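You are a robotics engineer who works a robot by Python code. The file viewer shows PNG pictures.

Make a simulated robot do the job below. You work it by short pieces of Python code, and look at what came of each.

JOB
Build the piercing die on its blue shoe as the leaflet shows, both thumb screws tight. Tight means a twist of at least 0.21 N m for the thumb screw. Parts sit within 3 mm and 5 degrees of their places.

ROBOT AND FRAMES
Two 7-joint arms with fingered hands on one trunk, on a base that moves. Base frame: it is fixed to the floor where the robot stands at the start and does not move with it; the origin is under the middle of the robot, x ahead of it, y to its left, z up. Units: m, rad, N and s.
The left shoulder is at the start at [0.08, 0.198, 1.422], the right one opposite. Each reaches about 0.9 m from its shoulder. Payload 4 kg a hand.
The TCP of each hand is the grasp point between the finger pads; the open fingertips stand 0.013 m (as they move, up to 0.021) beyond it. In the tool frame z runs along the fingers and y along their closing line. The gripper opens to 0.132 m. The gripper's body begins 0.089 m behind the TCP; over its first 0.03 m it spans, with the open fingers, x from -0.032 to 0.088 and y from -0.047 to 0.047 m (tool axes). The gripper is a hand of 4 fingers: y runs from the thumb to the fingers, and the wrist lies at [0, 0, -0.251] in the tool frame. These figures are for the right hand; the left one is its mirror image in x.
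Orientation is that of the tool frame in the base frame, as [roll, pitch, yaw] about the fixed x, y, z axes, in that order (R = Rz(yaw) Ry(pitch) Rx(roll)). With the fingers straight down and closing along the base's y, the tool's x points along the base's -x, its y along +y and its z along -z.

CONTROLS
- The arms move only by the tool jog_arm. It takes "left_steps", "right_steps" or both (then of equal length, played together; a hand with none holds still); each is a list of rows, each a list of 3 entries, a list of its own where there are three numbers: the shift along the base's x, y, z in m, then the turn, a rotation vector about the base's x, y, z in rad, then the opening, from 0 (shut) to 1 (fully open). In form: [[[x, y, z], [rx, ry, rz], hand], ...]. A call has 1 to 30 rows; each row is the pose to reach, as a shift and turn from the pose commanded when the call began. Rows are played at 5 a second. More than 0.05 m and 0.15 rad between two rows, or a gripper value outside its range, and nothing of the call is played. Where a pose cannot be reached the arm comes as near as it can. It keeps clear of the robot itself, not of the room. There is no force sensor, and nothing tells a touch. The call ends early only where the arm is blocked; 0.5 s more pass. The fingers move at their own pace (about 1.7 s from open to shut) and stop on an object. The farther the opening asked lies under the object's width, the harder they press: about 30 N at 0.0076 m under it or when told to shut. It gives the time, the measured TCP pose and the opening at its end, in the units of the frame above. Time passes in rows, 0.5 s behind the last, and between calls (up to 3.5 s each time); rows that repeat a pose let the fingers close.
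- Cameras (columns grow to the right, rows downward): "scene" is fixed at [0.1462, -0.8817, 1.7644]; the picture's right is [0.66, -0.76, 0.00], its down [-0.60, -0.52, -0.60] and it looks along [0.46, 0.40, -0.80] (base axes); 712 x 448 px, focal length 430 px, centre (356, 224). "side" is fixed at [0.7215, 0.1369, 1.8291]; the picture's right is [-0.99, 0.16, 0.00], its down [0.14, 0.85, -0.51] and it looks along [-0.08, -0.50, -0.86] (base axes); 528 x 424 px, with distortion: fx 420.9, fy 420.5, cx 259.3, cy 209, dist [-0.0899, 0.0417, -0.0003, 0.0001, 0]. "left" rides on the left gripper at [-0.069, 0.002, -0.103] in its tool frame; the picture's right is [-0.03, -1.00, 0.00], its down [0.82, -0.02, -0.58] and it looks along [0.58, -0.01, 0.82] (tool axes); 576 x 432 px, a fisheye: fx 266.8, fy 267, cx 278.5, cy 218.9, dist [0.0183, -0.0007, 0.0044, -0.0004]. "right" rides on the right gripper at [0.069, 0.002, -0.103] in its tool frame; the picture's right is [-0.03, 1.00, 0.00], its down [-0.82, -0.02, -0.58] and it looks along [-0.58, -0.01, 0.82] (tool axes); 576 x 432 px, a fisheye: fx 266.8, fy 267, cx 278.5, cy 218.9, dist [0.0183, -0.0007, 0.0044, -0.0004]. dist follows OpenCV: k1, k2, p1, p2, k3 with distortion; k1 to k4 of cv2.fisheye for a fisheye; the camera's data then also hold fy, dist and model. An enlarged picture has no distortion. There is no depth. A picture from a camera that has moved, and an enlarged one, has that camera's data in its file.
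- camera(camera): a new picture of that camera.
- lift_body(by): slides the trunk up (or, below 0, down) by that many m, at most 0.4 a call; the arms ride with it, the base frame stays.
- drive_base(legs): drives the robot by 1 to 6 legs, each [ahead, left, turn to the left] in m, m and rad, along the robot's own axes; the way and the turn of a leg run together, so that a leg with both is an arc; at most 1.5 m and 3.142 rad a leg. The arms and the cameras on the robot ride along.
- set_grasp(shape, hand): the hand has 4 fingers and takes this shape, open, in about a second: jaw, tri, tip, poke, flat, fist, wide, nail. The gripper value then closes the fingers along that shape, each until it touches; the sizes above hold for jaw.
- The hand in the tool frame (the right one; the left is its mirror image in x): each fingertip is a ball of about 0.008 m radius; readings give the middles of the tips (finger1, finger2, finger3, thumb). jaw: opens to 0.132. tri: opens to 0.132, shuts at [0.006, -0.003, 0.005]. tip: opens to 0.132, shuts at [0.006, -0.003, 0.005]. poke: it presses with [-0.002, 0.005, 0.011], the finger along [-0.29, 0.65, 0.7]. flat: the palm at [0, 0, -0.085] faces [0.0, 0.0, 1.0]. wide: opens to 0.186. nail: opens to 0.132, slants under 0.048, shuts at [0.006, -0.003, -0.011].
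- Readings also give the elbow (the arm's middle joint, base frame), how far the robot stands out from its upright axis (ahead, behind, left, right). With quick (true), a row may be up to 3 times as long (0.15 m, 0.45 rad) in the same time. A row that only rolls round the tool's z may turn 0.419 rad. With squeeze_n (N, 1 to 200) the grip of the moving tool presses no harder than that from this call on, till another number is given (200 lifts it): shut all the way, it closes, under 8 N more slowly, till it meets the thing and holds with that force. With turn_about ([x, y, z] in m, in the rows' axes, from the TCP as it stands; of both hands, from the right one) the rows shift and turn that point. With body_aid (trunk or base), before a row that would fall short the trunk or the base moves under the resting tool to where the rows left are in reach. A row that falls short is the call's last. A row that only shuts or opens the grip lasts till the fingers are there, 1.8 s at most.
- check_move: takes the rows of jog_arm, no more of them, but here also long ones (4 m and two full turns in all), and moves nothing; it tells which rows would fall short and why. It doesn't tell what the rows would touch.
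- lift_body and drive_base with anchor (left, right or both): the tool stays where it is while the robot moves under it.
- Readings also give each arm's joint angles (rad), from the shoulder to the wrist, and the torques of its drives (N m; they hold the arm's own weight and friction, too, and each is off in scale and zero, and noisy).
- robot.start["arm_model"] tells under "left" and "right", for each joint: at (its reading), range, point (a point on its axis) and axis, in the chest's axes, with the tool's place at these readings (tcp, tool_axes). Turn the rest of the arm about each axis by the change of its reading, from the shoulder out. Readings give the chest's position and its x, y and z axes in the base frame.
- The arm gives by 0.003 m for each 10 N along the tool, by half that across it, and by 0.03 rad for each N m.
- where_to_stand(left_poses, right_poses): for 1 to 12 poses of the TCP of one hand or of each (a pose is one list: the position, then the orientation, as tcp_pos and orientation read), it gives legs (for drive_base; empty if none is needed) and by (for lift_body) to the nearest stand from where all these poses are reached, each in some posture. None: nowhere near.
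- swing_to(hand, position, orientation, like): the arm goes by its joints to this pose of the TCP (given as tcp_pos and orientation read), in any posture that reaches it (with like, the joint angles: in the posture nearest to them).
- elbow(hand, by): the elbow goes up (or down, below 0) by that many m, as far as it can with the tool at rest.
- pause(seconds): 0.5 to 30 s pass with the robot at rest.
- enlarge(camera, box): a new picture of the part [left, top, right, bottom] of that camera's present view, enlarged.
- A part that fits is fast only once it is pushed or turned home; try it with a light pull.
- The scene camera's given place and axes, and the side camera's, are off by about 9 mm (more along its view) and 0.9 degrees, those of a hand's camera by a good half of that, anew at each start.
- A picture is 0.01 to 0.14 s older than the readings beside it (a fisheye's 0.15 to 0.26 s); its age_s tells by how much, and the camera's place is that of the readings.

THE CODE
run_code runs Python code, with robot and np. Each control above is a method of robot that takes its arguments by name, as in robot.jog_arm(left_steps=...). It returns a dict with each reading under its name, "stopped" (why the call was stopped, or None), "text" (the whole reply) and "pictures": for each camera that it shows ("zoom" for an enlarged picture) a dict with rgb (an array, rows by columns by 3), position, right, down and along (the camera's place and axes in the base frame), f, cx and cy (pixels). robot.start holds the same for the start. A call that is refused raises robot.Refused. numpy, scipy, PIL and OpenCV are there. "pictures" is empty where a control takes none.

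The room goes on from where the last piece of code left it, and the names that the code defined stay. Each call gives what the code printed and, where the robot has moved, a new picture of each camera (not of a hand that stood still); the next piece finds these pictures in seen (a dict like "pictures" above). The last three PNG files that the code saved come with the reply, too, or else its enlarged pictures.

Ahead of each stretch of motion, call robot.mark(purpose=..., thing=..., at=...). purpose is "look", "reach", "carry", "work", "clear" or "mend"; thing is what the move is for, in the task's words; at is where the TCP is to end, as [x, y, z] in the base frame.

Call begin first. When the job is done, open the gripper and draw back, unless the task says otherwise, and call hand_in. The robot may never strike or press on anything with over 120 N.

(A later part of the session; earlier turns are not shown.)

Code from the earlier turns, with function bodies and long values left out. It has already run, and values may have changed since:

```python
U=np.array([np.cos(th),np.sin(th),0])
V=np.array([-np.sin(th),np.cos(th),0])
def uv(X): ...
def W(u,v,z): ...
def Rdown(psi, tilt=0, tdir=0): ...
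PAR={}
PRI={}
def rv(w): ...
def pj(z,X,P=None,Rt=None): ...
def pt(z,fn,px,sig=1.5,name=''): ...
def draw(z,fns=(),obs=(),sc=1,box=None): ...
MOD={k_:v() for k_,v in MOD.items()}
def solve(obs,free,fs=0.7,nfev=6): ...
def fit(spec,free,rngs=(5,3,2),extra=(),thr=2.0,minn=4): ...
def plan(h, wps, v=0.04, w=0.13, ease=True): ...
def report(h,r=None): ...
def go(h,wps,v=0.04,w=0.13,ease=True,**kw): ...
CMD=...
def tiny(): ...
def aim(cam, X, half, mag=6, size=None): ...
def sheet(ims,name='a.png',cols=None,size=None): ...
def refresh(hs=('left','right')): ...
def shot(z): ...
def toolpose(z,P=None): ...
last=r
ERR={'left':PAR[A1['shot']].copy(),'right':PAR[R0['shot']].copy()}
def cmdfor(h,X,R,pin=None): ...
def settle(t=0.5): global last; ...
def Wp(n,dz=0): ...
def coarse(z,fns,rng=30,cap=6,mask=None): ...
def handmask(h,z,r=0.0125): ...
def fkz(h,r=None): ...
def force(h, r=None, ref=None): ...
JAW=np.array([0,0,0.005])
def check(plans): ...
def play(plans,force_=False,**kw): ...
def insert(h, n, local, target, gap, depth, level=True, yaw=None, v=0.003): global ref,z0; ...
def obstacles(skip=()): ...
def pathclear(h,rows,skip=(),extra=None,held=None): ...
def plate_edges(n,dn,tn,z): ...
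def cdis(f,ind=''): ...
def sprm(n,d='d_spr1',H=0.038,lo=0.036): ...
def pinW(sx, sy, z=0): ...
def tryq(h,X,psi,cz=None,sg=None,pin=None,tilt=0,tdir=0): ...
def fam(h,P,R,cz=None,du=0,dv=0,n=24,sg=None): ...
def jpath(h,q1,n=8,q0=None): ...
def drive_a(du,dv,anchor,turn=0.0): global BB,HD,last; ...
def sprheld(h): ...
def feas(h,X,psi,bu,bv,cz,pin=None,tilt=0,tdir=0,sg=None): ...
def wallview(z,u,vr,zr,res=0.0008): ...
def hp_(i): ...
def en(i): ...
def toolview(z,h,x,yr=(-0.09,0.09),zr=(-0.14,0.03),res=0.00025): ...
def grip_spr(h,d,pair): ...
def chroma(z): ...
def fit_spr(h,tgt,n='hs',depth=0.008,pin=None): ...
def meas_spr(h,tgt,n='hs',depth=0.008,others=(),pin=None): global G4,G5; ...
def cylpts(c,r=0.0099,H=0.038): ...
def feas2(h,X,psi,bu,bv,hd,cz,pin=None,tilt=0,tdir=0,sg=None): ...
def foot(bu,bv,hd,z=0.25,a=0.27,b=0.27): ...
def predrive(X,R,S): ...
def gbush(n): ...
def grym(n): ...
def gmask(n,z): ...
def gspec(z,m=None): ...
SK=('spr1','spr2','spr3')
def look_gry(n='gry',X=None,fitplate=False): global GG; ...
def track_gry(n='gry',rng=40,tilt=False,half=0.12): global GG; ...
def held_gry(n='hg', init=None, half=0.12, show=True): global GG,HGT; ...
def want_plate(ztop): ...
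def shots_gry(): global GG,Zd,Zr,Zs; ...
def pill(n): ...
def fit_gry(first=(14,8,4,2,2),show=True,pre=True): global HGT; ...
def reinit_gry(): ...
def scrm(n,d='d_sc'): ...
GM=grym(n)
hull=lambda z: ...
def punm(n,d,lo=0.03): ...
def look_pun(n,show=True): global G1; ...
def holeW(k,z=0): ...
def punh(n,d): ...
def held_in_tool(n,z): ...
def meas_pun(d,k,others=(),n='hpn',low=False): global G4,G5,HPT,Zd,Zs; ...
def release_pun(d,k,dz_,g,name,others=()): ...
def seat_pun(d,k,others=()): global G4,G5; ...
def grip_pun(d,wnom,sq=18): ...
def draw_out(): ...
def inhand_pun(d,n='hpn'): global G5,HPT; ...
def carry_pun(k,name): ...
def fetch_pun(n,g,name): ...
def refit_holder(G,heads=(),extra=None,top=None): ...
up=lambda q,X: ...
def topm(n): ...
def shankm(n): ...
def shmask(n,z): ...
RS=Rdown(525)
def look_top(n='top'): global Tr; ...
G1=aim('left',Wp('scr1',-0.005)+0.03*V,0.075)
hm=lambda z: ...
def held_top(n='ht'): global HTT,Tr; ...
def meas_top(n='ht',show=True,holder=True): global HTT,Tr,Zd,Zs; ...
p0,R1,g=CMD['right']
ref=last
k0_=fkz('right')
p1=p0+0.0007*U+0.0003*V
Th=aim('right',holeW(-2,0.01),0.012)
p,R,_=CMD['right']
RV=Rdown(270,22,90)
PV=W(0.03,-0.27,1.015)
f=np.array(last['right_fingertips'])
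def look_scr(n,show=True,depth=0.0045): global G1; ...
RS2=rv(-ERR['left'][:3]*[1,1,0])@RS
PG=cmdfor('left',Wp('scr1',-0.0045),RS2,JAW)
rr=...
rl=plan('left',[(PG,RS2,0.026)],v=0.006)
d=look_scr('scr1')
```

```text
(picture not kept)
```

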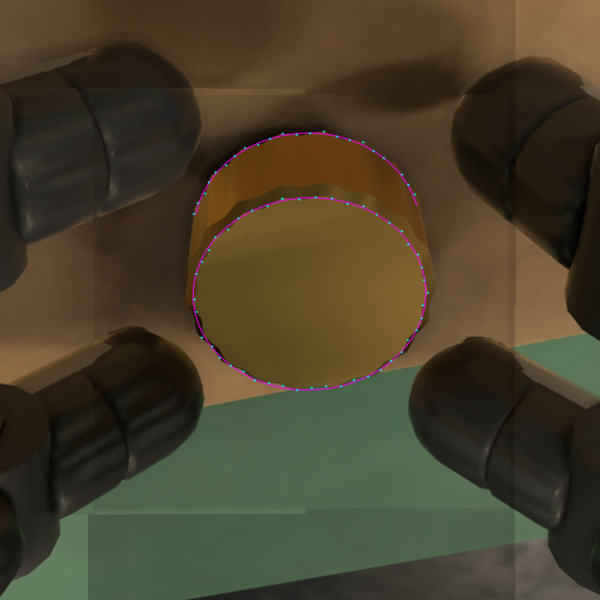

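View /workdir/runs/start0/leafR.png

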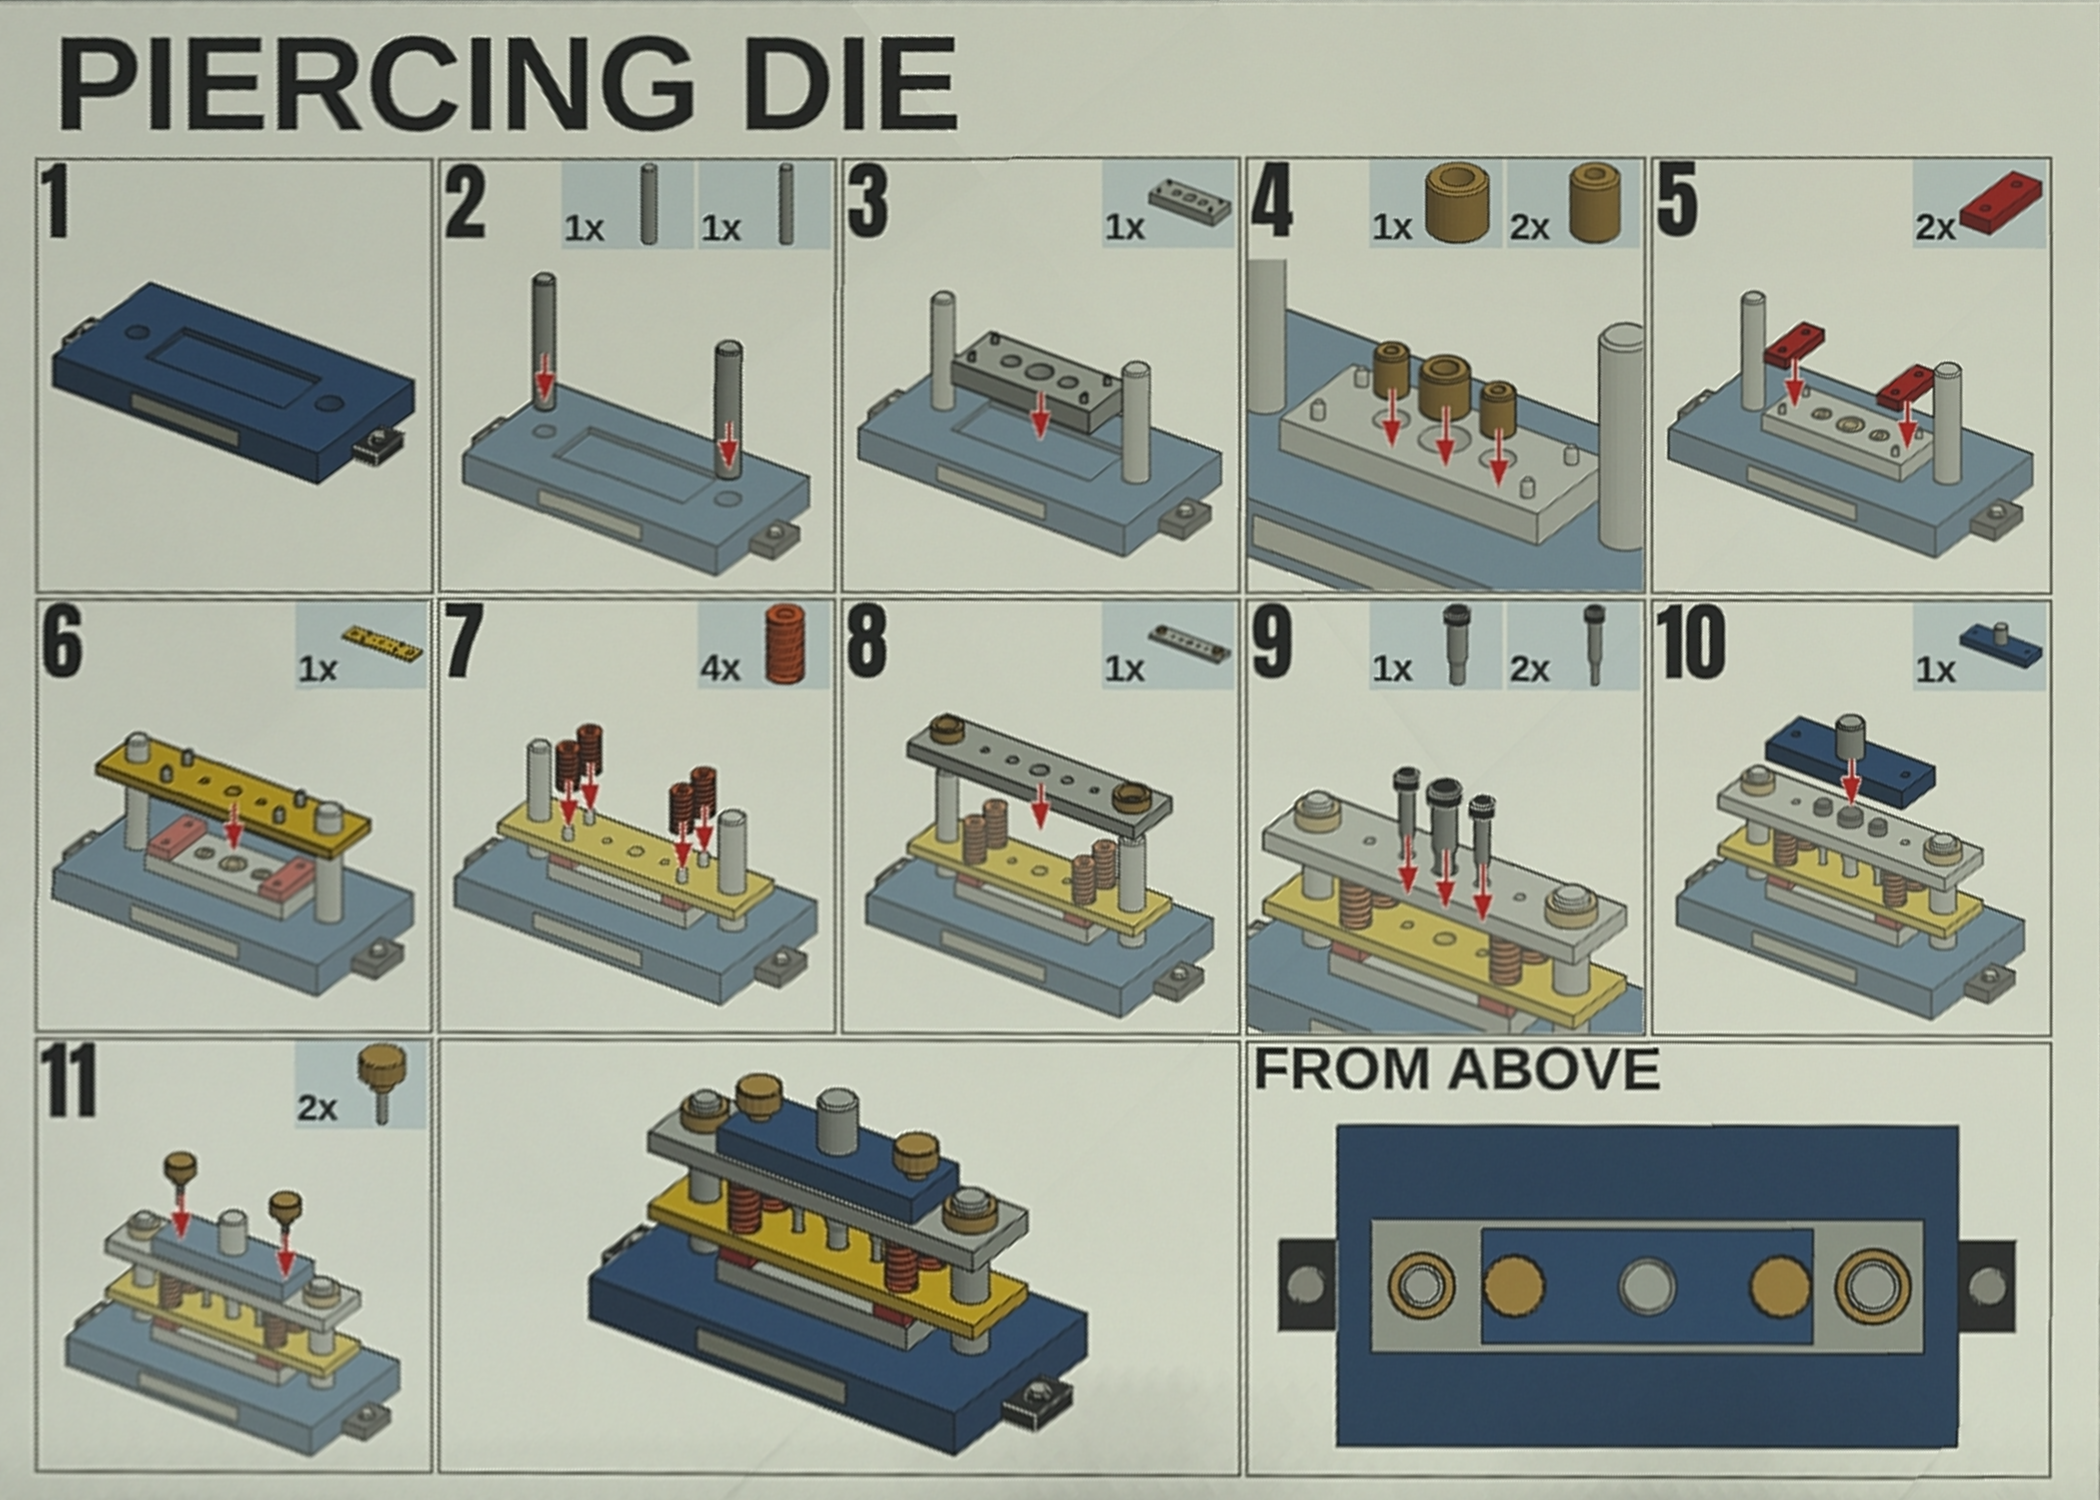

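```python
for f in [report,force,play,go]:
    print('==',f.__name__); print(cdis(f))
```

```text
== report
report('h', 'r') r copy to_bool if_true ; last =>r; pose r, h (2) unpack_sequence =>p, R; CMD h [] =>c; print h 't' r 'time' [] 'cmd' uv c 0 [] (1) 'psi %.1f' psi_of c 1 [] (1) % 'read-cmd mm' np .round uv p (1) uv c 0 [] (1) - 1000 * 1 (2) 'rot' np .round rlog R, c 1 [] .T @ (1) 3 (2) 'open' r, h '_opening' + [] 'chest z' r 'chest position' [] 2 [] (14) ; print '   q' r, h '_joint angles' + [] 'tau' r, h '_joint torques' + [] (4) ; ret None;
None
== force
force('h', 'r', 'ref') r copy to_bool if_true ; last =>r; fk h, r h '_joint angles' + [] True (3) unpack_sequence =>P, R; =>pts, axs; np .cross axs, P pts - (2) =>J; np .array r, h '_joint torques' + [] (1) np .array ref, h '_joint torques' + [] (1) - =>d; np .linalg .lstsq J, d None ('rcond',) (3) 0 [] unary_negative ret ;
None
== play
play('plans', 'force_') check plans (1) unpack_sequence =>ok, t; ok to_bool if_true force_ to_bool if_true RuntimeError 'not played: ' t + (1) raise_varargs _play plans t1 m0 kw dict_merge (1) =>r; plans get_iter for_iter:to L3 =>h, r; 'time' [] TMOVE h []=; jump_backward end_for ; r 'stopped' [] to_bool if_false plans get_iter for_iter:to L5 =>h; pose r, h (2) CMD h [] 2 [] t1 + CMD h []=; jump_backward end_for ; RuntimeError r 'stopped' [] (1) raise_varargs r ret ;
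None
== go
go('h', 'wps', 'v', 'w', 'ease') play h plan h, wps v, w ease (5) m1 t1 m0 kw dict_merge (1) ret ;
None
at 555 s; pictures: none, as the robot has not moved
```

```python
for f in [look_scr,scrm,meas_pun]:
    print('==',f.__name__); print(cdis(f))
```

```text
== look_scr
look_scr('n', 'show', 'depth') settle (0) ; refresh 'left' l1 (1) ; aim 'left' Wp n -0.005 (2) 0.035 (3) =>G1; MOD n [] None 2 binary_slice =>M; shot G1 (1) =>s; ERR 'left' [] .copy (0) PAR s []=; PAR s [] .copy (0) np .array 0.002 l1 3 * l0 (0.003, 0.003, 0.001) list_extend + (1) t2 PRI s []=; handmask 'left' G1 0.01 (3) =>m; coarse G1 M 60 m ('mask',) (4) unpack_sequence =>d, X; X .mean 0 (1) =>Xm; solve pt G1 Xm t1 <<lambda>> make_function set_function_attribute:closure pj G1 Xm (2) d + 0.5 (4) l1 s l1 (2) ; fit G1 M, m t3 l1 s l1 (10, 6, 4) (3) unpack_sequence =>e, sd; PAR s [] .copy (0) ERR 'left' []=; toolpose G1 (1) unpack_sequence =>p, R; R .T Wp n, depth unary_negative (2) p - @ JAW - =>d; print 'ERR' np .round ERR 'left' [] 1000 * 1 (2) 'target - centre (tool) mm' np .round d 1000 * 1 (2) (4) ; show to_bool if_false sheet draw G1 M, e (3) l1 'a.png' 1 600 (4) jump_forward tiny (0) ; R, d @ ret ;
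   <lambda>('P', 'c') Xm ret ;
None
== scrm
scrm('n', 'd') loc n d t1 <<lambda>> make_function set_function_attribute:closure (2) arc n d t1 <<lambda>> make_function set_function_attribute:closure d t1 <<lambda>> make_function set_function_attribute:closure (3) sile n d t1 <<lambda>> make_function set_function_attribute:closure -0.002 d t1 <<lambda>> make_function set_function_attribute:closure 1 8 (6) sile n d t1 <<lambda>> make_function set_function_attribute:closure -0.002 d t1 <<lambda>> make_function set_function_attribute:closure -1 8 (6) l4 ret ;
   <lambda>('P',) circ l0 (0, 0, 0) list_extend P d [] 1 [] 48 (3) ret ;
   <lambda>('P',) P d [] 0 [] ret ;
   <lambda>('P',) P d [] 2 [] unary_negative ret ;
   <lambda>('P',) P d [] 0 [] ret ;
   <lambda>('P',) P d [] 2 [] unary_negative 0.0005 + ret ;
   <lambda>('P',) P d [] 0 [] ret ;
   <lambda>('P',) P d [] 2 [] unary_negative 0.0005 + ret ;
None
== meas_pun
meas_pun('d', 'k', 'others', 'n', 'low') settle (0) ; refresh 'left' l1 (1) ; aim 'left' shoe 0 0 0.085 (3) 0.14 4 ('mag',) (4) =>G4; initshot G4 'left' (2) ; toolpose G4 (1) unpack_sequence =>p, R; p, R HPT 0 [] @ + =>top; both handmask 'left' G4 (2) notnear top, top l0 (0, 0, 0.066) list_extend - 0.013 G4 (4) l2 others get_iter j swap l0 swap get_iter for_iter:to L2 =>j; notnear holeW j (1) holeW j 0.008 (2) 0.014 G4 (4) list_append jump_backward end_for ; swap =>j; list_extend (6) (0) =>m; locate G4 GM GO + both m <<lambda>> make_function (2) 40 (8, 4, 2, 2) ('rng', 'rngs') (5) =>e; PAR G4 'shot' [] [] .copy (0) ERR 'left' []=; toolpose G4 (1) unpack_sequence =>p, R; setframe n, p R HPT 0 [] @ + R HPT 1 [] @ 0.004 l1 3 * l0 (0.0001, 0.1, 0.1) list_extend + (4) ; frame PAR n [] (1) 0 [] =>top; aim 'left' top l0 (0, 0, 0.03) list_extend - 0.035 (3) =>G5; aim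 'scene' top l0 (0, 0, 0.04) list_extend - 0.055 (3) =>Zs; aim 'side' top l0 (0, 0, 0.04) list_extend - 0.055 (3) =>Zd; punh n, d (2) =>M; precoarse G5 n, M None 3 binary_slice 25 ('rng',) (4) ; toolprior n G5 (0, 0, 0) HPT 0 [] l0 (0.002, 0.002, 0.001) list_extend (5) =>tp; <<lambda>> make_function =>up; fit G5 M, up t3 Zs M 2 None binary_slice both occl Zs (1) up (2) t3 Zd M 2 None binary_slice both occl Zd (1) up (2) t3 l3 n l1 (10, 6, 4, 3, 2) tp l1 1.0 ('extra', 'thr') (5) unpack_sequence =>eo, sd; held_in_tool n G5 (2) =>HPT; frame PAR n [] (1) unpack_sequence =>o; =>Rn; print 'head in tool' np .round HPT 0 [] 1000 * 1 (2) 'tilt' PAR n [] 4 None binary_slice 'sd' np .round sd, n [] 1000 * 2 (2) bad eo 1.0 (2) (7) ; print 'tip - hole mm' np .round uv o Rn 0 0 LP unary_negative l3 @ + (1) uv holeW k (1) (1) - 1000 * 2 (2) 'head underside - hole' np .round uv o Rn l0 (0, 0, -0.0086) list_extend @ + (1) uv holeW k (1) (1) - 1000 * 2 (2) (4) ; sheet G5 Zs Zd t3 get_iter z swap l0 swap get_iter for_iter:to L4 =>z; draw z M GM 4 None binary_slice + eo (3) list_append jump_backward end_for ; swap =>z; 'a.png' 3 660 (4) ; ret None; swap ; swap =>j; reraise swap ; swap =>z; reraise
   <lambda>('q', 'X') np .ones len X (1) bool (2) ret ;
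   <lambda>('q', 'X') X None None s2 2 t2 [] PAR 'gS' [] 2 [] 0.001 + compare_op:> ret ;
None
at 555 s; pictures: none, as the robot has not moved
```

```python
print(last['text'][:2500])
print(d, np.round(PAR['d_sc'],4), PAR['scr1'], PAR['scr2'])
for f in [punh,insert,cmdfor,plan]:
    print('==',f.__name__); cdis(f)
G=aim('left',Wp('scr1',-0.005),0.04); Zs=aim('scene',Wp('scr1',-0.005),0.05); Zd=aim('side',Wp('scr1',-0.005),0.05)
sheet([z['rgb'] for z in (G,Zs,Zd)],'a.png',3,660)
```

```text
time: 554.5
left_tcp_pos: [0.6402, -0.1661, 0.8838]
left_orientation: [-3.141, -0.002, 2.657]
left_opening: 0.0259
left_shape: jaw
left_fingertips: [[-0.0179, 0.0217, 0.0046], [0.0173, 0.0192, 0.0046], [0.0178, -0.0209, 0.0049], [-0.0176, -0.0201, 0.005]]
left_joint angles: [0.213, -0.449, 1.239, 0.822, 0.648, -1.972, 1.742]
left_joint torques: [2.37, 6.12, 12.04, 5.79, -0.21, 0.1, 0.01]
left_elbow: [0.3324, -0.1625, 1.1584]
right_tcp_pos: [0.5595, -0.7115, 1.0131]
right_orientation: [-3.141, 0.384, -1.789]
right_opening: 0.0662
right_shape: jaw
right_fingertips: [[0.0179, 0.0408, 0.005], [-0.0179, 0.0408, 0.0047], [-0.0181, -0.0416, 0.0053], [0.0182, -0.0405, 0.0048]]
right_joint angles: [0.391, -0.15, 1.241, 0.784, 2.426, 2.649, -1.36]
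right_joint torques: [-1.35, 13.94, 15.15, 4.49, 0.35, 0.49, 0.16]
right_elbow: [0.2868, -0.6316, 1.1916]
trunk travel left (down, up): [-0.812, 0.028]
robot x, y, heading: [0.1383, -0.339, -0.221]
stands out: [0.564, 0.275, 0.342, 0.424]
chest position: [0.142, -0.3394, 1.4035]
chest axes: [[0.9759, -0.2184, -0.0019], [0.2184, 0.9759, 0.0002], [0.0018, -0.0006, 1.0]]
[0.0006 0.0007 0.0003] [0.0135 0.0128 0.0135 0.007  0.022 ] [-0.0117  0.2799  0.8826  0.    ] [-0.0121  0.35    0.8827 -0.    ]
== punh
punh('n', 'd') 'r' d 1 None binary_slice + =>r; loc n d t1 <<lambda>> make_function set_function_attribute:closure (2) arc n d t1 <<lambda>> make_function set_function_attribute:closure 0.0 False 45 (5) arc n d t1 <<lambda>> make_function set_function_attribute:closure d t1 <<lambda>> make_function set_function_attribute:closure True 45 (5) sile n d t1 <<lambda>> make_function set_function_attribute:closure -0.026 -0.041 1 12 (6) sile n d t1 <<lambda>> make_function set_function_attribute:closure -0.026 -0.041 -1 12 (6) sile n r t1 <<lambda>> make_function set_function_attribute:closure -0.054 -0.062 1 8 (6) sile n r t1 <<lambda>> make_function set_function_attribute:closure -0.054 -0.062 -1 8 (6) arc n r t1 <<lambda>> make_function set_function_attribute:closure <<lambda>> make_function True 70 16 (6) l8 ret ;
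   <lambda>('P',) circ 0 0 P 'd_ch' [] 0 [] l3 P d [] 0 [] P 'd_ch' [] 1 [] - 32 (3) ret ;
   <lambda>('P',) P d [] 0 [] ret ;
   <lambda>('P',) P d [] 0 [] ret ;
   <lambda>('P',) P d [] 2 [] unary_negative ret ;
   <lambda>('P',) P d [] 3 [] ret ;
   <lambda>('P',) P d [] 3 [] ret ;
   <lambda>('P',) P r [] 0 [] ret ;
   <lambda>('P',) P r [] 0 [] ret ;
   <lambda>('P',) P r [] 0 [] ret ;
   <lambda>('P',) P 'l_p' [] 0 [] unary_negative ret ;
== insert
insert('h', 'n', 'local', 'target', 'gap', 'depth', 'level', 'yaw', 'v') correction h, n np .array target (1) 0 0 gap l3 + yaw, local level (6) unpack_sequence =>p1, R1; last =>ref; fkz h (1) =>z0; CMD h [] 0 [] .copy (0) =>c0; CMD h [] 2 [] =>g; plan h, p1 R1 None t3 l1 0.003 False ('v', 'ease') (4) =>rows, rows; p1 l0 (0, 0, 0.0004) list_extend - R1, g t3 l1 += =>rows; int np .ceil gap, depth + v / (1) (1) =>nn, rows; range nn (1) get_iter i swap l0 swap get_iter for_iter:to L2 =>i, p1; 0 0 gap, depth + i 1 + * nn / l3 - R1, g t3 list_append jump_backward end_for ; swap =>i; += =>rows; play h, rows m1 (1) ; print 'fk moved' np .round fkz h (1) z0 - 1000 * 1 (2) 'cmd dz %.1f' CMD h [] 0 [] c0 - 2 [] 1000 * % 'F' np .round force h ref ('ref',) (2) 1 (2) (5) ; ret None; swap ; swap =>i; reraise
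== cmdfor
cmdfor('h', 'X', 'R', 'pin') pin if_not_none PIN h [] jump_forward pin =>pin; np .array X (1) rv ERR h [] None 3 binary_slice (1) R @ pin @ - ERR h [] 3 None binary_slice - ret ;
== plan
plan('h', 'wps', 'v', 'w', 'ease') CMD h [] unpack_sequence =>p0, R0_; =>g0, p0; R0_, g0 t3 l1 =>pts; l0 =>L; wps get_iter for_iter:to L10 =>wp; pts -1 [] unpack_sequence =>p, R; =>g, wp; 0 [] if_not_none p jump_forward np .array wp 0 [] float (2) wp 1 [] if_not_none R jump_forward wp 1 [] wp 2 [] if_not_none g jump_forward wp 2 [] t3 =>q; len wp (1) 3 compare_op:bool(>) if_false wp 3 [] jump_forward v =>vv; L .append max np .linalg .norm q 0 [] p - (1) vv / np .linalg .norm rlog q 1 [] R .T @ (1) (1) w / abs q 2 [] g - (1) 0.03 / 1e-06 (4) (1) ; pts .append q (1) ; jump_backward end_for ; np .r_ 0 np .cumsum L (1) t2 [] =>cum; cum -1 [] =>tot; ease to_bool if_false tot 1.5 compare_op:bool(>) if_false int np .ceil tot 1 + (1) (1) =>n; np .ones n (1) =>st_; 0.5 copy st_ 0 []=; st_ -1 []=; np .cumsum st_ (1) st_ .sum (0) / tot * =>s; jump_forward max 1 int np .ceil tot 1e-06 - (1) (1) (2) =>n; np .arange 1 n 1 + (2) n / tot * =>s; l0 =>out; s get_iter for_iter:to L14 =>x; min np .searchsorted cum x 1e-09 - (2) 1 - len L (1) 1 - (2) =>i; max i 0 (2) =>i; min 1 x cum i [] - L i [] / (2) =>a; pts i [] pts i 1 + [] =>B; =>A; out .append A 0 [] B 0 [] A 0 [] - a * + rv rlog B 1 [] A 1 [] .T @ (1) a * (1) A 1 [] @ A 2 [] B 2 [] A 2 [] - a * + t3 (1) ; jump_backward end_for ; out ret ;
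at 555 s; pictures: a.png
```

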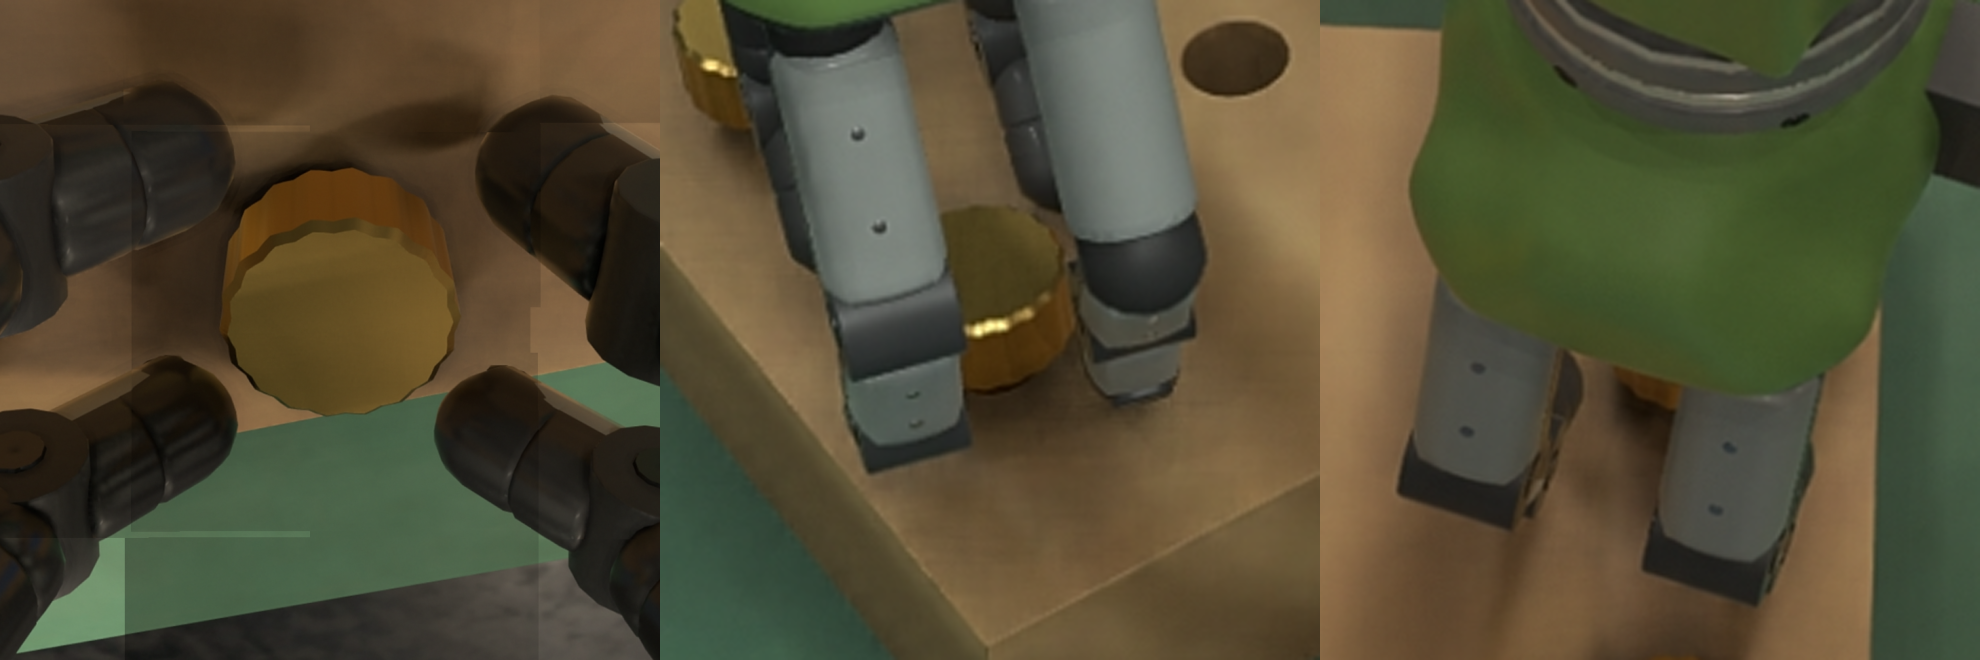

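```python
robot.mark(purpose='reach',thing='first thumb screw',at=[float(x) for x in CMD['left'][0]+d*0.7])
p,R,g=CMD['left']
p1=p+np.array([d[0],d[1],0])*0.7
r=play({'left':[(p1,R,0.016),(p1,R,0.0),(p1,R,0.0),(p1,R,0.0),(p1,R,0.0)]},squeeze_n=20)
print(r['left_opening'],r['left_fingertips']); report('left')
G=aim('left',Wp('scr1',-0.005),0.04); Zs=aim('scene',Wp('scr1',-0.005),0.05); Zd=aim('side',Wp('scr1',-0.005),0.05)
sheet([z['rgb'] for z in (G,Zs,Zd)],'a.png',3,660)
```

```text
left t 556.5 cmd [-0.007   0.2822  0.8824] psi 165.0 read-cmd mm [-2.1 -2.2 -0.1] rot [ 0.005 -0.001 -0.008] open 0.0012 chest z 1.4035
   q [0.215, -0.445, 1.237, 0.82, 0.648, -1.97, 1.74] tau [2.36, 5.86, 12.56, 6.19, -0.19, 0.12, -0.02]
0.0012 [[-0.0181, 0.006, 0.0045], [0.0178, 0.0046, 0.0037], [0.0176, -0.0062, 0.0037], [-0.0192, -0.0031, 0.0032]]
left t 556.5 cmd [-0.007   0.2822  0.8824] psi 165.0 read-cmd mm [-2.1 -2.2 -0.1] rot [ 0.005 -0.001 -0.008] open 0.0012 chest z 1.4035
   q [0.215, -0.445, 1.237, 0.82, 0.648, -1.97, 1.74] tau [2.36, 5.86, 12.56, 6.19, -0.19, 0.12, -0.02]
at 557 s; pictures: scene, left, side, a.png
```

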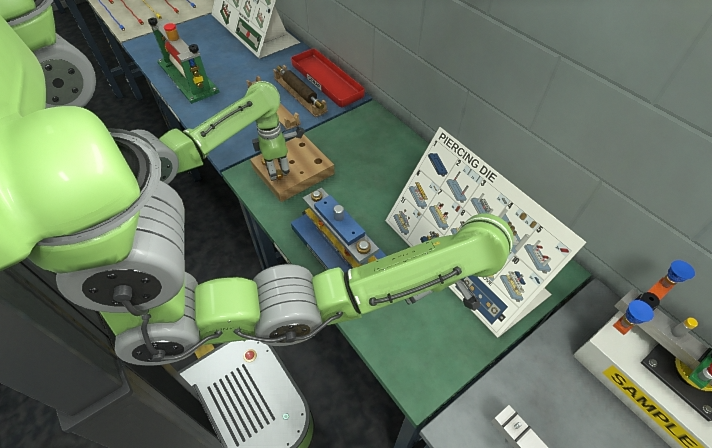

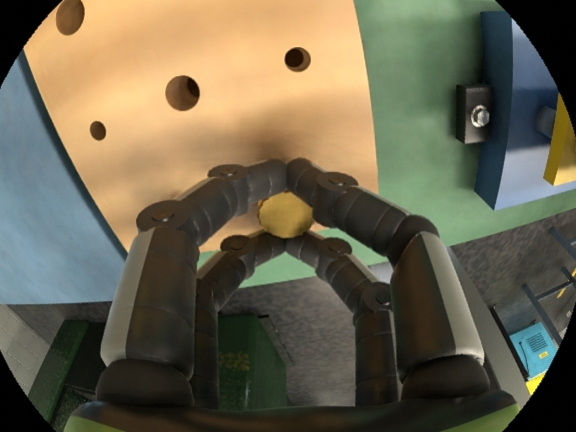

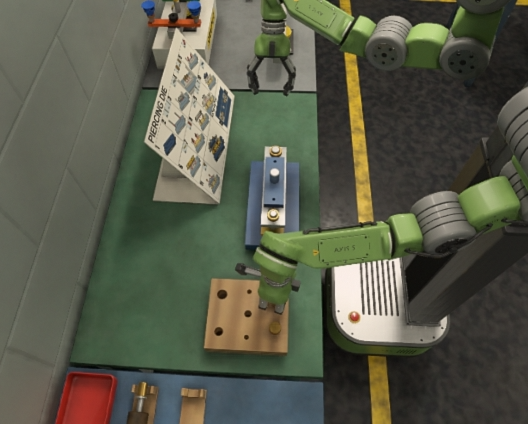

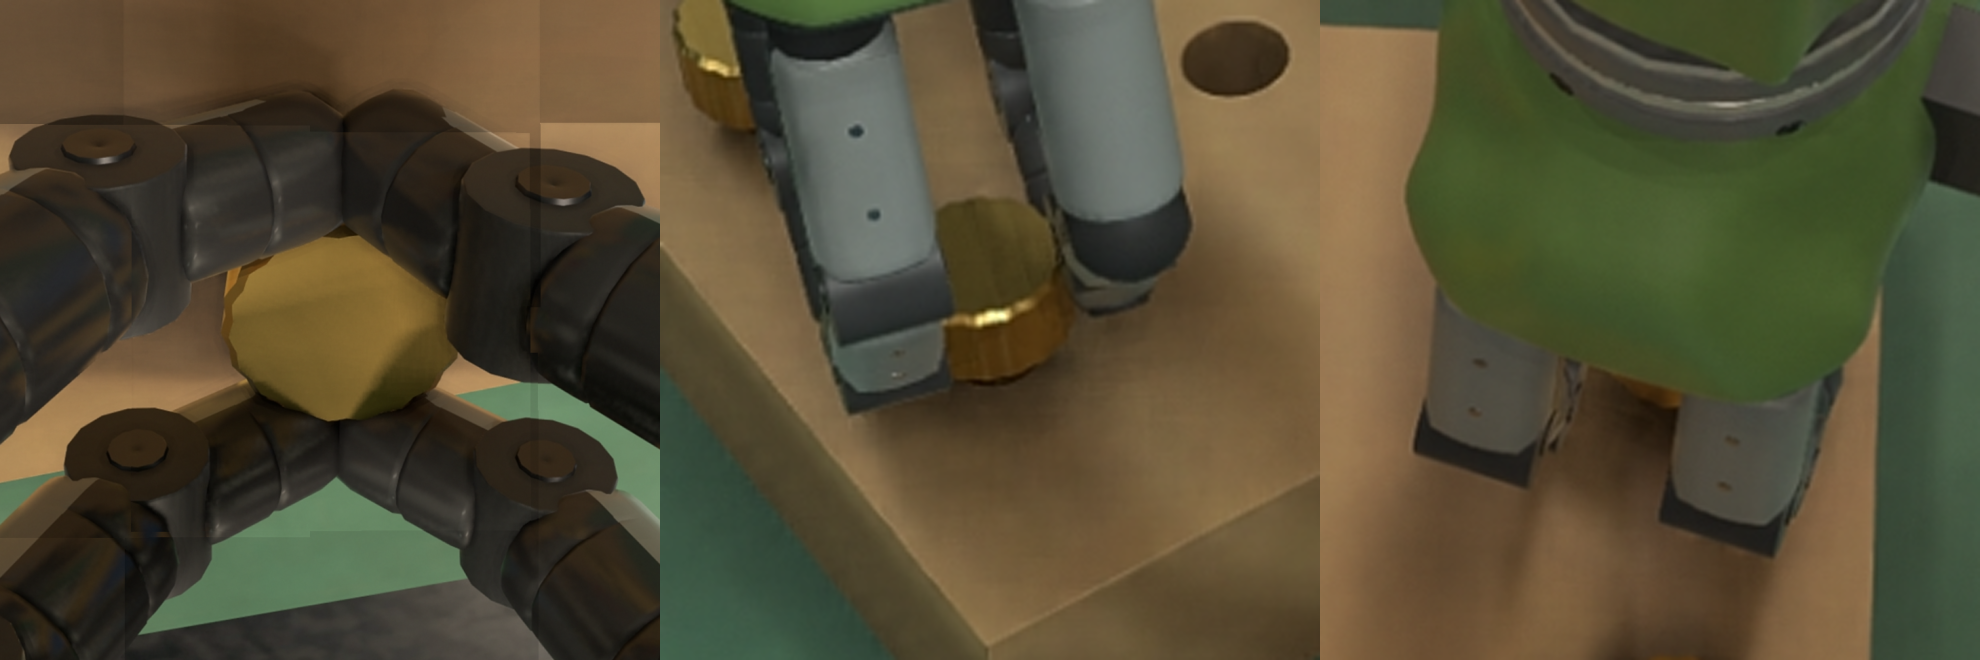

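```python
p,R,g=CMD['left']
robot.mark(purpose='carry',thing='first thumb screw',at=[float(x) for x in p+[0,0,0.012]])
r=play({'left':[(p+[0,0,0.002],R,0.0),(p+[0,0,0.005],R,0.0),(p+[0,0,0.009],R,0.0),(p+[0,0,0.012],R,0.0)]})
print(r['left_opening'],r['left_fingertips']); report('left')
X=Wp('scr1',0.005)
G=aim('left',X,0.04); Zs=aim('scene',X,0.05); Zd=aim('side',X,0.05)
sheet([z['rgb'] for z in (G,Zs,Zd)],'a.png',3,660)
```

```text
left t 557.6 cmd [-0.007   0.2822  0.8944] psi 165.0 read-cmd mm [-2.4 -0.6  2.1] rot [ 0.006 -0.004 -0.008] open 0.0006 chest z 1.4035
   q [0.215, -0.464, 1.278, 0.827, 0.668, -2.011, 1.759] tau [2.64, 5.98, 12.36, 5.93, -0.13, 0.05, 0.04]
0.0006 [[-0.0181, 0.0079, 0.004], [0.0178, 0.0046, 0.0037], [0.0176, -0.0062, 0.0037], [-0.0192, -0.0031, 0.0032]]
left t 557.6 cmd [-0.007   0.2822  0.8944] psi 165.0 read-cmd mm [-2.4 -0.6  2.1] rot [ 0.006 -0.004 -0.008] open 0.0006 chest z 1.4035
   q [0.215, -0.464, 1.278, 0.827, 0.668, -2.011, 1.759] tau [2.64, 5.98, 12.36, 5.93, -0.13, 0.05, 0.04]
at 558 s; pictures: scene, left, side, a.png
```

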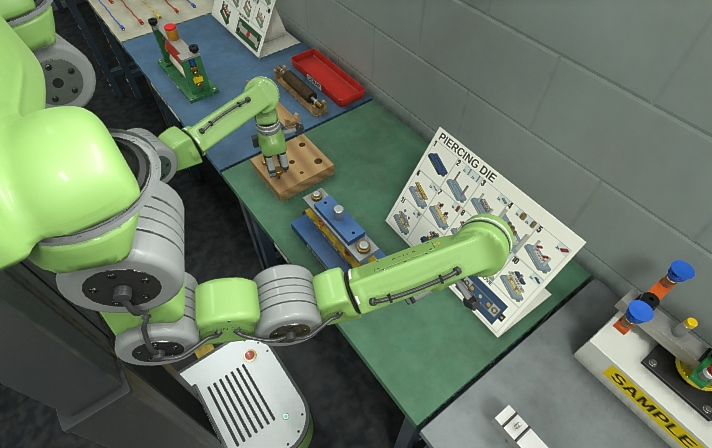

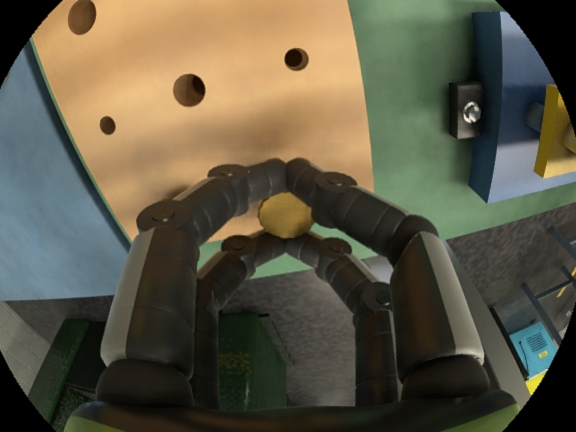

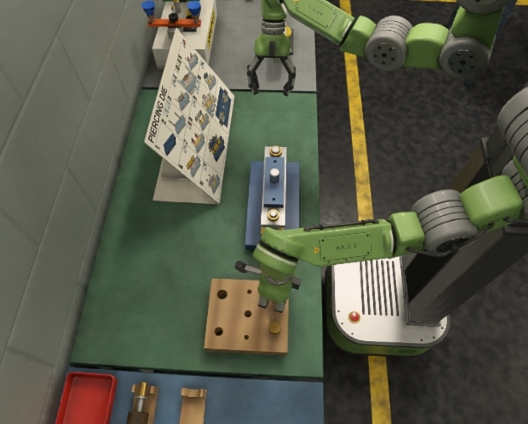

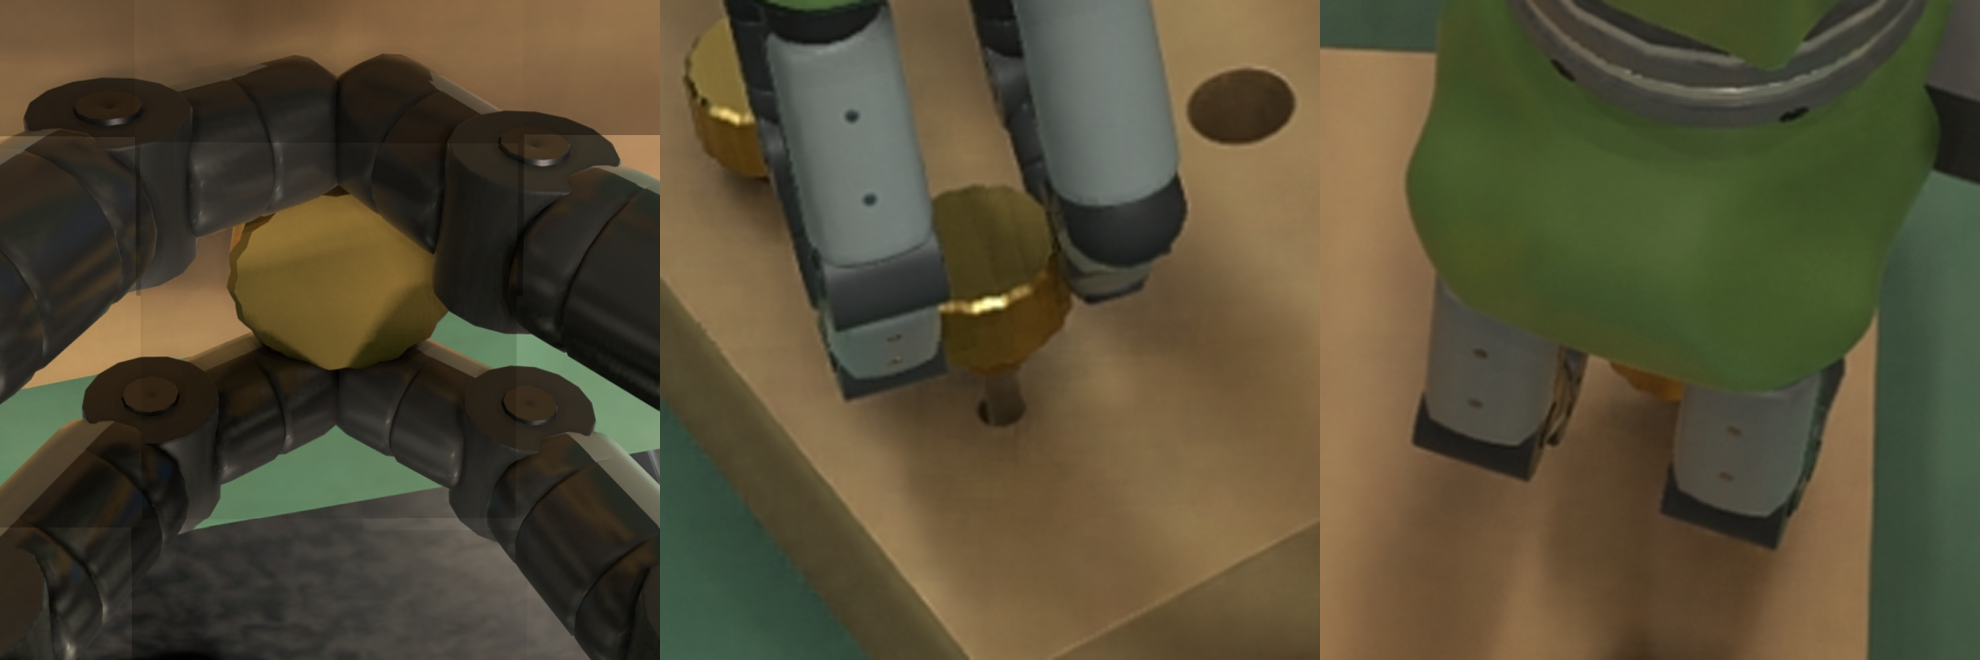

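```python
print(uv(holeW(-2)),uv(holeW(2)), PAR['ht'])
p,R,g=CMD['left']
H=holeW(-2)
Rh=Rdown(170)
tgt=np.array([H[0],H[1],1.025])-np.array([-0.004,-0.0015,0.002])
wps=[(p+[0,0,0.028],R,0.0,0.010),(W(-0.004,0.22,1.0),R,0.0),(W(0.004,0.10,1.05),Rh,0.0),(W(0.008,-0.03,1.05),Rh,0.0),(tgt+[0,0,0.012],Rh,0.0,0.025),(tgt,Rh,0.0,0.015)]
rows=plan('left',wps,v=0.04)
print(len(rows),check({'left':rows}))
cdis(pathclear); print(SK); cdis(fam); cdis(check)
```

```text
[ 0.0053 -0.0624  0.9386] [0.0041 0.054  0.9383] [ 0.0051 -0.004   0.9565  1.5853 -0.0018 -0.0005]
15 (True, 'every row is in reach')
pathclear('h', 'rows', 'skip', 'extra', 'held') obstacles skip (1) =>O; extra to_bool if_false O .update extra .items (0) get_iter k v swap m0 swap get_iter for_iter:to L2 unpack_sequence =>k, v; k cKDTree v (1) map_add jump_backward end_for ; swap =>v; =>k; (1) ; O get_iter k swap m0 swap get_iter for_iter:to L5 =>k, k; (9, 0) map_add jump_backward end_for ; =>out; =>k; CMD h [] =>prev; enumerate rows (1) get_iter for_iter:to L16 unpack_sequence =>i; unpack_sequence =>p, R; =>g; (0.5, 1) get_iter for_iter:to L15 =>t; prev 0 [] t, p prev 0 [] - * + =>pp, t; 1 compare_op:bool(==) if_false R jump_forward rv 0.5 rlog R, prev 1 [] .T @ (1) * (1) prev 1 [] @ =>RR; held if_not_none hand_spheres h, g (2) jump_forward np .vstack hand_spheres h, g (2) held l2 (1) =>S; tob pp ERR h [] 3 None binary_slice + S None None s2 None 3 s2 t2 [] RR .T @ + (1) =>X; O .items (0) get_iter for_iter:to L14 unpack_sequence =>k; =>T; T .query X (1) 0 [] S None None s2 3 t2 [] - .min (0) =>c; c out, k [] 0 [] compare_op:bool(<) if_true jump_backward c i t2 out, k []=; jump_backward end_for ; jump_backward end_for ; p, R g t3 =>prev; jump_backward end_for ; print out .items (0) get_iter k c i swap m0 swap get_iter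 for_iter:to L19 unpack_sequence =>k; unpack_sequence =>c; =>i; c 0.05 compare_op:bool(<) if_true jump_backward k round c 1000 * (1) i t2 map_add jump_backward end_for ; swap =>i; =>c; =>k; 'rows' len rows (1) (3) ; ret None; swap ; swap =>v; =>k; reraise swap ; swap =>k; reraise swap ; swap =>i; =>c; =>k; reraise
('spr1', 'spr2', 'spr3')
fam('h', 'P', 'R', 'cz', 'du', 'dv', 'n', 'sg') np .array last 'chest position' [] (1) du U * + dv V * + =>c; np .array last 'chest axes' [] (1) .T =>Rc0; cz to_bool if_false cz, c 2 []=; ikall2 h np .array P (1) R, c Rc0, n ('n',) (6) =>S; len S (1) 0 compare_op:bool(==) if_false np .zeros (0, 7) (1) ret ; sg if_not_none np .sign last h '_joint angles' + [] 5 [] (1) jump_forward sg =>sg; S np .sign S None None s2 5 t2 [] (1) sg compare_op:== [] =>S; S np .argsort S None None s2 1 t2 [] (1) [] ret ;
check('plans',) max <<genexpr>> make_function plans .values (0) get_iter (0) (1) =>n, plans; .items (0) get_iter h p swap m0 swap get_iter for_iter:to L2 unpack_sequence =>h, p; h, p p -1 [] l1 n len p (1) - * + map_add jump_backward end_for ; =>plans; =>h; =>p; sorted set np .linspace 0 n 1 - min n 30 (2) (3) .round (0) .astype int (1) (1) (1) =>ii; ii get_iter i swap l0 swap get_iter for_iter:to L5 =>i; all i t1 <<genexpr>> make_function set_function_attribute:closure plans .items (0) get_iter (0) (1) to_bool if_true jump_backward i list_append jump_backward end_for ; =>ii; =>i; robot .check_move () m0 plans .items (0) get_iter h p i swap m0 swap get_iter for_iter:to L9 unpack_sequence =>h, p; h '_steps' + torows h, ii get_iter i swap l0 swap get_iter for_iter:to L8 =>i, p; i [] list_append jump_backward end_for ; swap =>i; (2) map_add jump_backward end_for ; swap =>i; =>p; =>h; dict_merge (1) 'text' [] =>t; t .startswith 'every row is in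 reach' (1) '\n' .join <<genexpr>> make_function t .split '\n' (1) get_iter (0) (1) t2 ret ; swap ; swap =>p; =>h; reraise swap ; swap =>i; reraise swap ; swap =>i; reraise swap ; swap =>i; =>p; =>h; reraise
   <genexpr>('.0',) ret ; ; .0 get_iter for_iter:to L2 =>p; len p (1) yield_value ; jump_backward end_for ; ret None; (3) reraise
   <genexpr>('.0',) ret ; ; .0 get_iter for_iter:to L2 unpack_sequence =>h, p; np .linalg .norm rlog p i [] 1 [] CMD h [] 1 [] .T @ (1) (1) 3.1 compare_op:< yield_value ; jump_backward end_for ; ret None; (3) reraise
   <genexpr>('.0',) ret ; ; .0 get_iter for_iter:to L3 =>l; 'fingertips at' l contains_op if_true jump_backward l yield_value ; jump_backward end_for ; ret None; (3) reraise
at 558 s; pictures: scene, side
```

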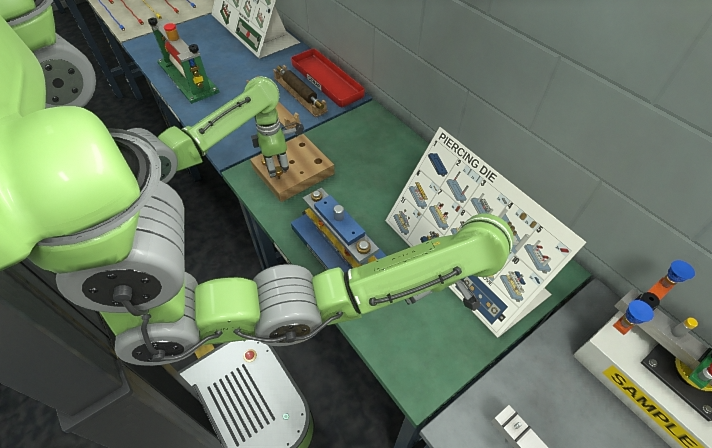

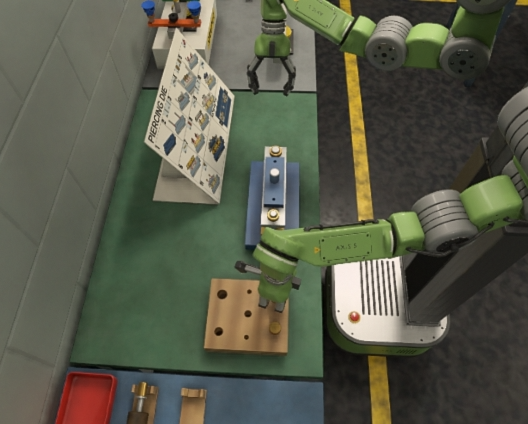

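```python
print(list(obstacles(()).keys()))
pathclear('left',rows,skip=SK)
for k in (-2,2):
    H=holeW(k)
    rr=[(np.array([H[0],H[1],0.978])-ERR['left'][3:],Rdown(ps),0.026) for ps in range(530,170,-20)]
    sv=CMD['left']; CMD['left']=rr[0]; pathclear('left',rr,skip=SK); CMD['left']=sv
    for ps in (530,450,360,270,215):
        S=fam('left',np.array([H[0],H[1],0.985]),Rdown(ps))
        print(k,ps,len(S),np.round(S[[0,len(S)//2,-1]],2).tolist() if len(S) else None)
refresh(('right',))
X=W(0.005,-0.004,0.955)
Zr=aim('right',X,0.06); Zs=aim('scene',X,0.11); Zd=aim('side',X,0.11)
M=topm('ht')+shankm('ht')
sheet([draw(z,M) for z in (Zr,Zs,Zd)],'a.png',3,660)
```

```text
['leaf', 'spr1', 'spr2', 'spr3', 'pA', 'pB', 'wood', 'pun', 'wall']
{'wood': (23, 0), 'pun': (21, 0)} rows 15
{'pA': (7, 7)} rows 18
-2 530 6 [[-0.59, -0.02, 1.16, 0.68, 0.83, -2.29, 2.83], [-0.59, 0.19, 0.59, 1.21, 1.1, -2.65, 3.1], [-0.59, 0.33, 0.29, 1.43, 1.25, -2.81, -3.04]]
-2 450 6 [[-0.59, -0.02, 1.16, 0.68, 0.83, -2.29, 1.43], [-0.59, 0.19, 0.59, 1.21, 1.1, -2.65, 1.7], [-0.59, 0.33, 0.29, 1.43, 1.25, -2.81, 1.85]]
-2 360 6 [[-0.59, -0.02, 1.16, 0.68, 0.83, -2.29, -0.14], [-0.59, 0.19, 0.59, 1.21, 1.1, -2.65, 0.13], [-0.59, 0.33, 0.29, 1.43, 1.25, -2.81, 0.28]]
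-2 270 6 [[-0.59, -0.02, 1.16, 0.68, 0.83, -2.29, -1.71], [-0.59, 0.19, 0.59, 1.21, 1.1, -2.65, -1.44], [-0.59, 0.33, 0.29, 1.43, 1.25, -2.81, -1.29]]
-2 215 6 [[-0.59, -0.02, 1.16, 0.68, 0.83, -2.29, -2.67], [-0.59, 0.19, 0.59, 1.21, 1.1, -2.65, -2.4], [-0.59, 0.33, 0.29, 1.43, 1.25, -2.81, -2.25]]
{'pB': (7, 2)} rows 18
2 530 5 [[-0.36, -0.38, 1.53, 0.62, 0.78, -2.21, 2.55], [-0.36, -0.23, 1.13, 1.04, 0.98, -2.5, 2.75], [-0.36, -0.09, 0.82, 1.3, 1.18, -2.74, 2.95]]
2 450 5 [[-0.36, -0.38, 1.53, 0.62, 0.78, -2.21, 1.15], [-0.36, -0.23, 1.13, 1.04, 0.98, -2.5, 1.35], [-0.36, -0.09, 0.82, 1.3, 1.18, -2.74, 1.55]]
2 360 5 [[-0.36, -0.38, 1.53, 0.62, 0.78, -2.21, -0.42], [-0.36, -0.23, 1.13, 1.04, 0.98, -2.5, -0.22], [-0.36, -0.09, 0.82, 1.3, 1.18, -2.74, -0.02]]
2 270 5 [[-0.36, -0.38, 1.53, 0.62, 0.78, -2.21, -1.99], [-0.36, -0.23, 1.13, 1.04, 0.98, -2.5, -1.79], [-0.36, -0.09, 0.82, 1.3, 1.18, -2.74, -1.59]]
2 215 5 [[-0.36, -0.38, 1.53, 0.62, 0.78, -2.21, -2.95], [-0.36, -0.23, 1.13, 1.04, 0.98, -2.5, -2.75], [-0.36, -0.09, 0.82, 1.3, 1.18, -2.74, -2.55]]
at 558 s; pictures: a.png
```

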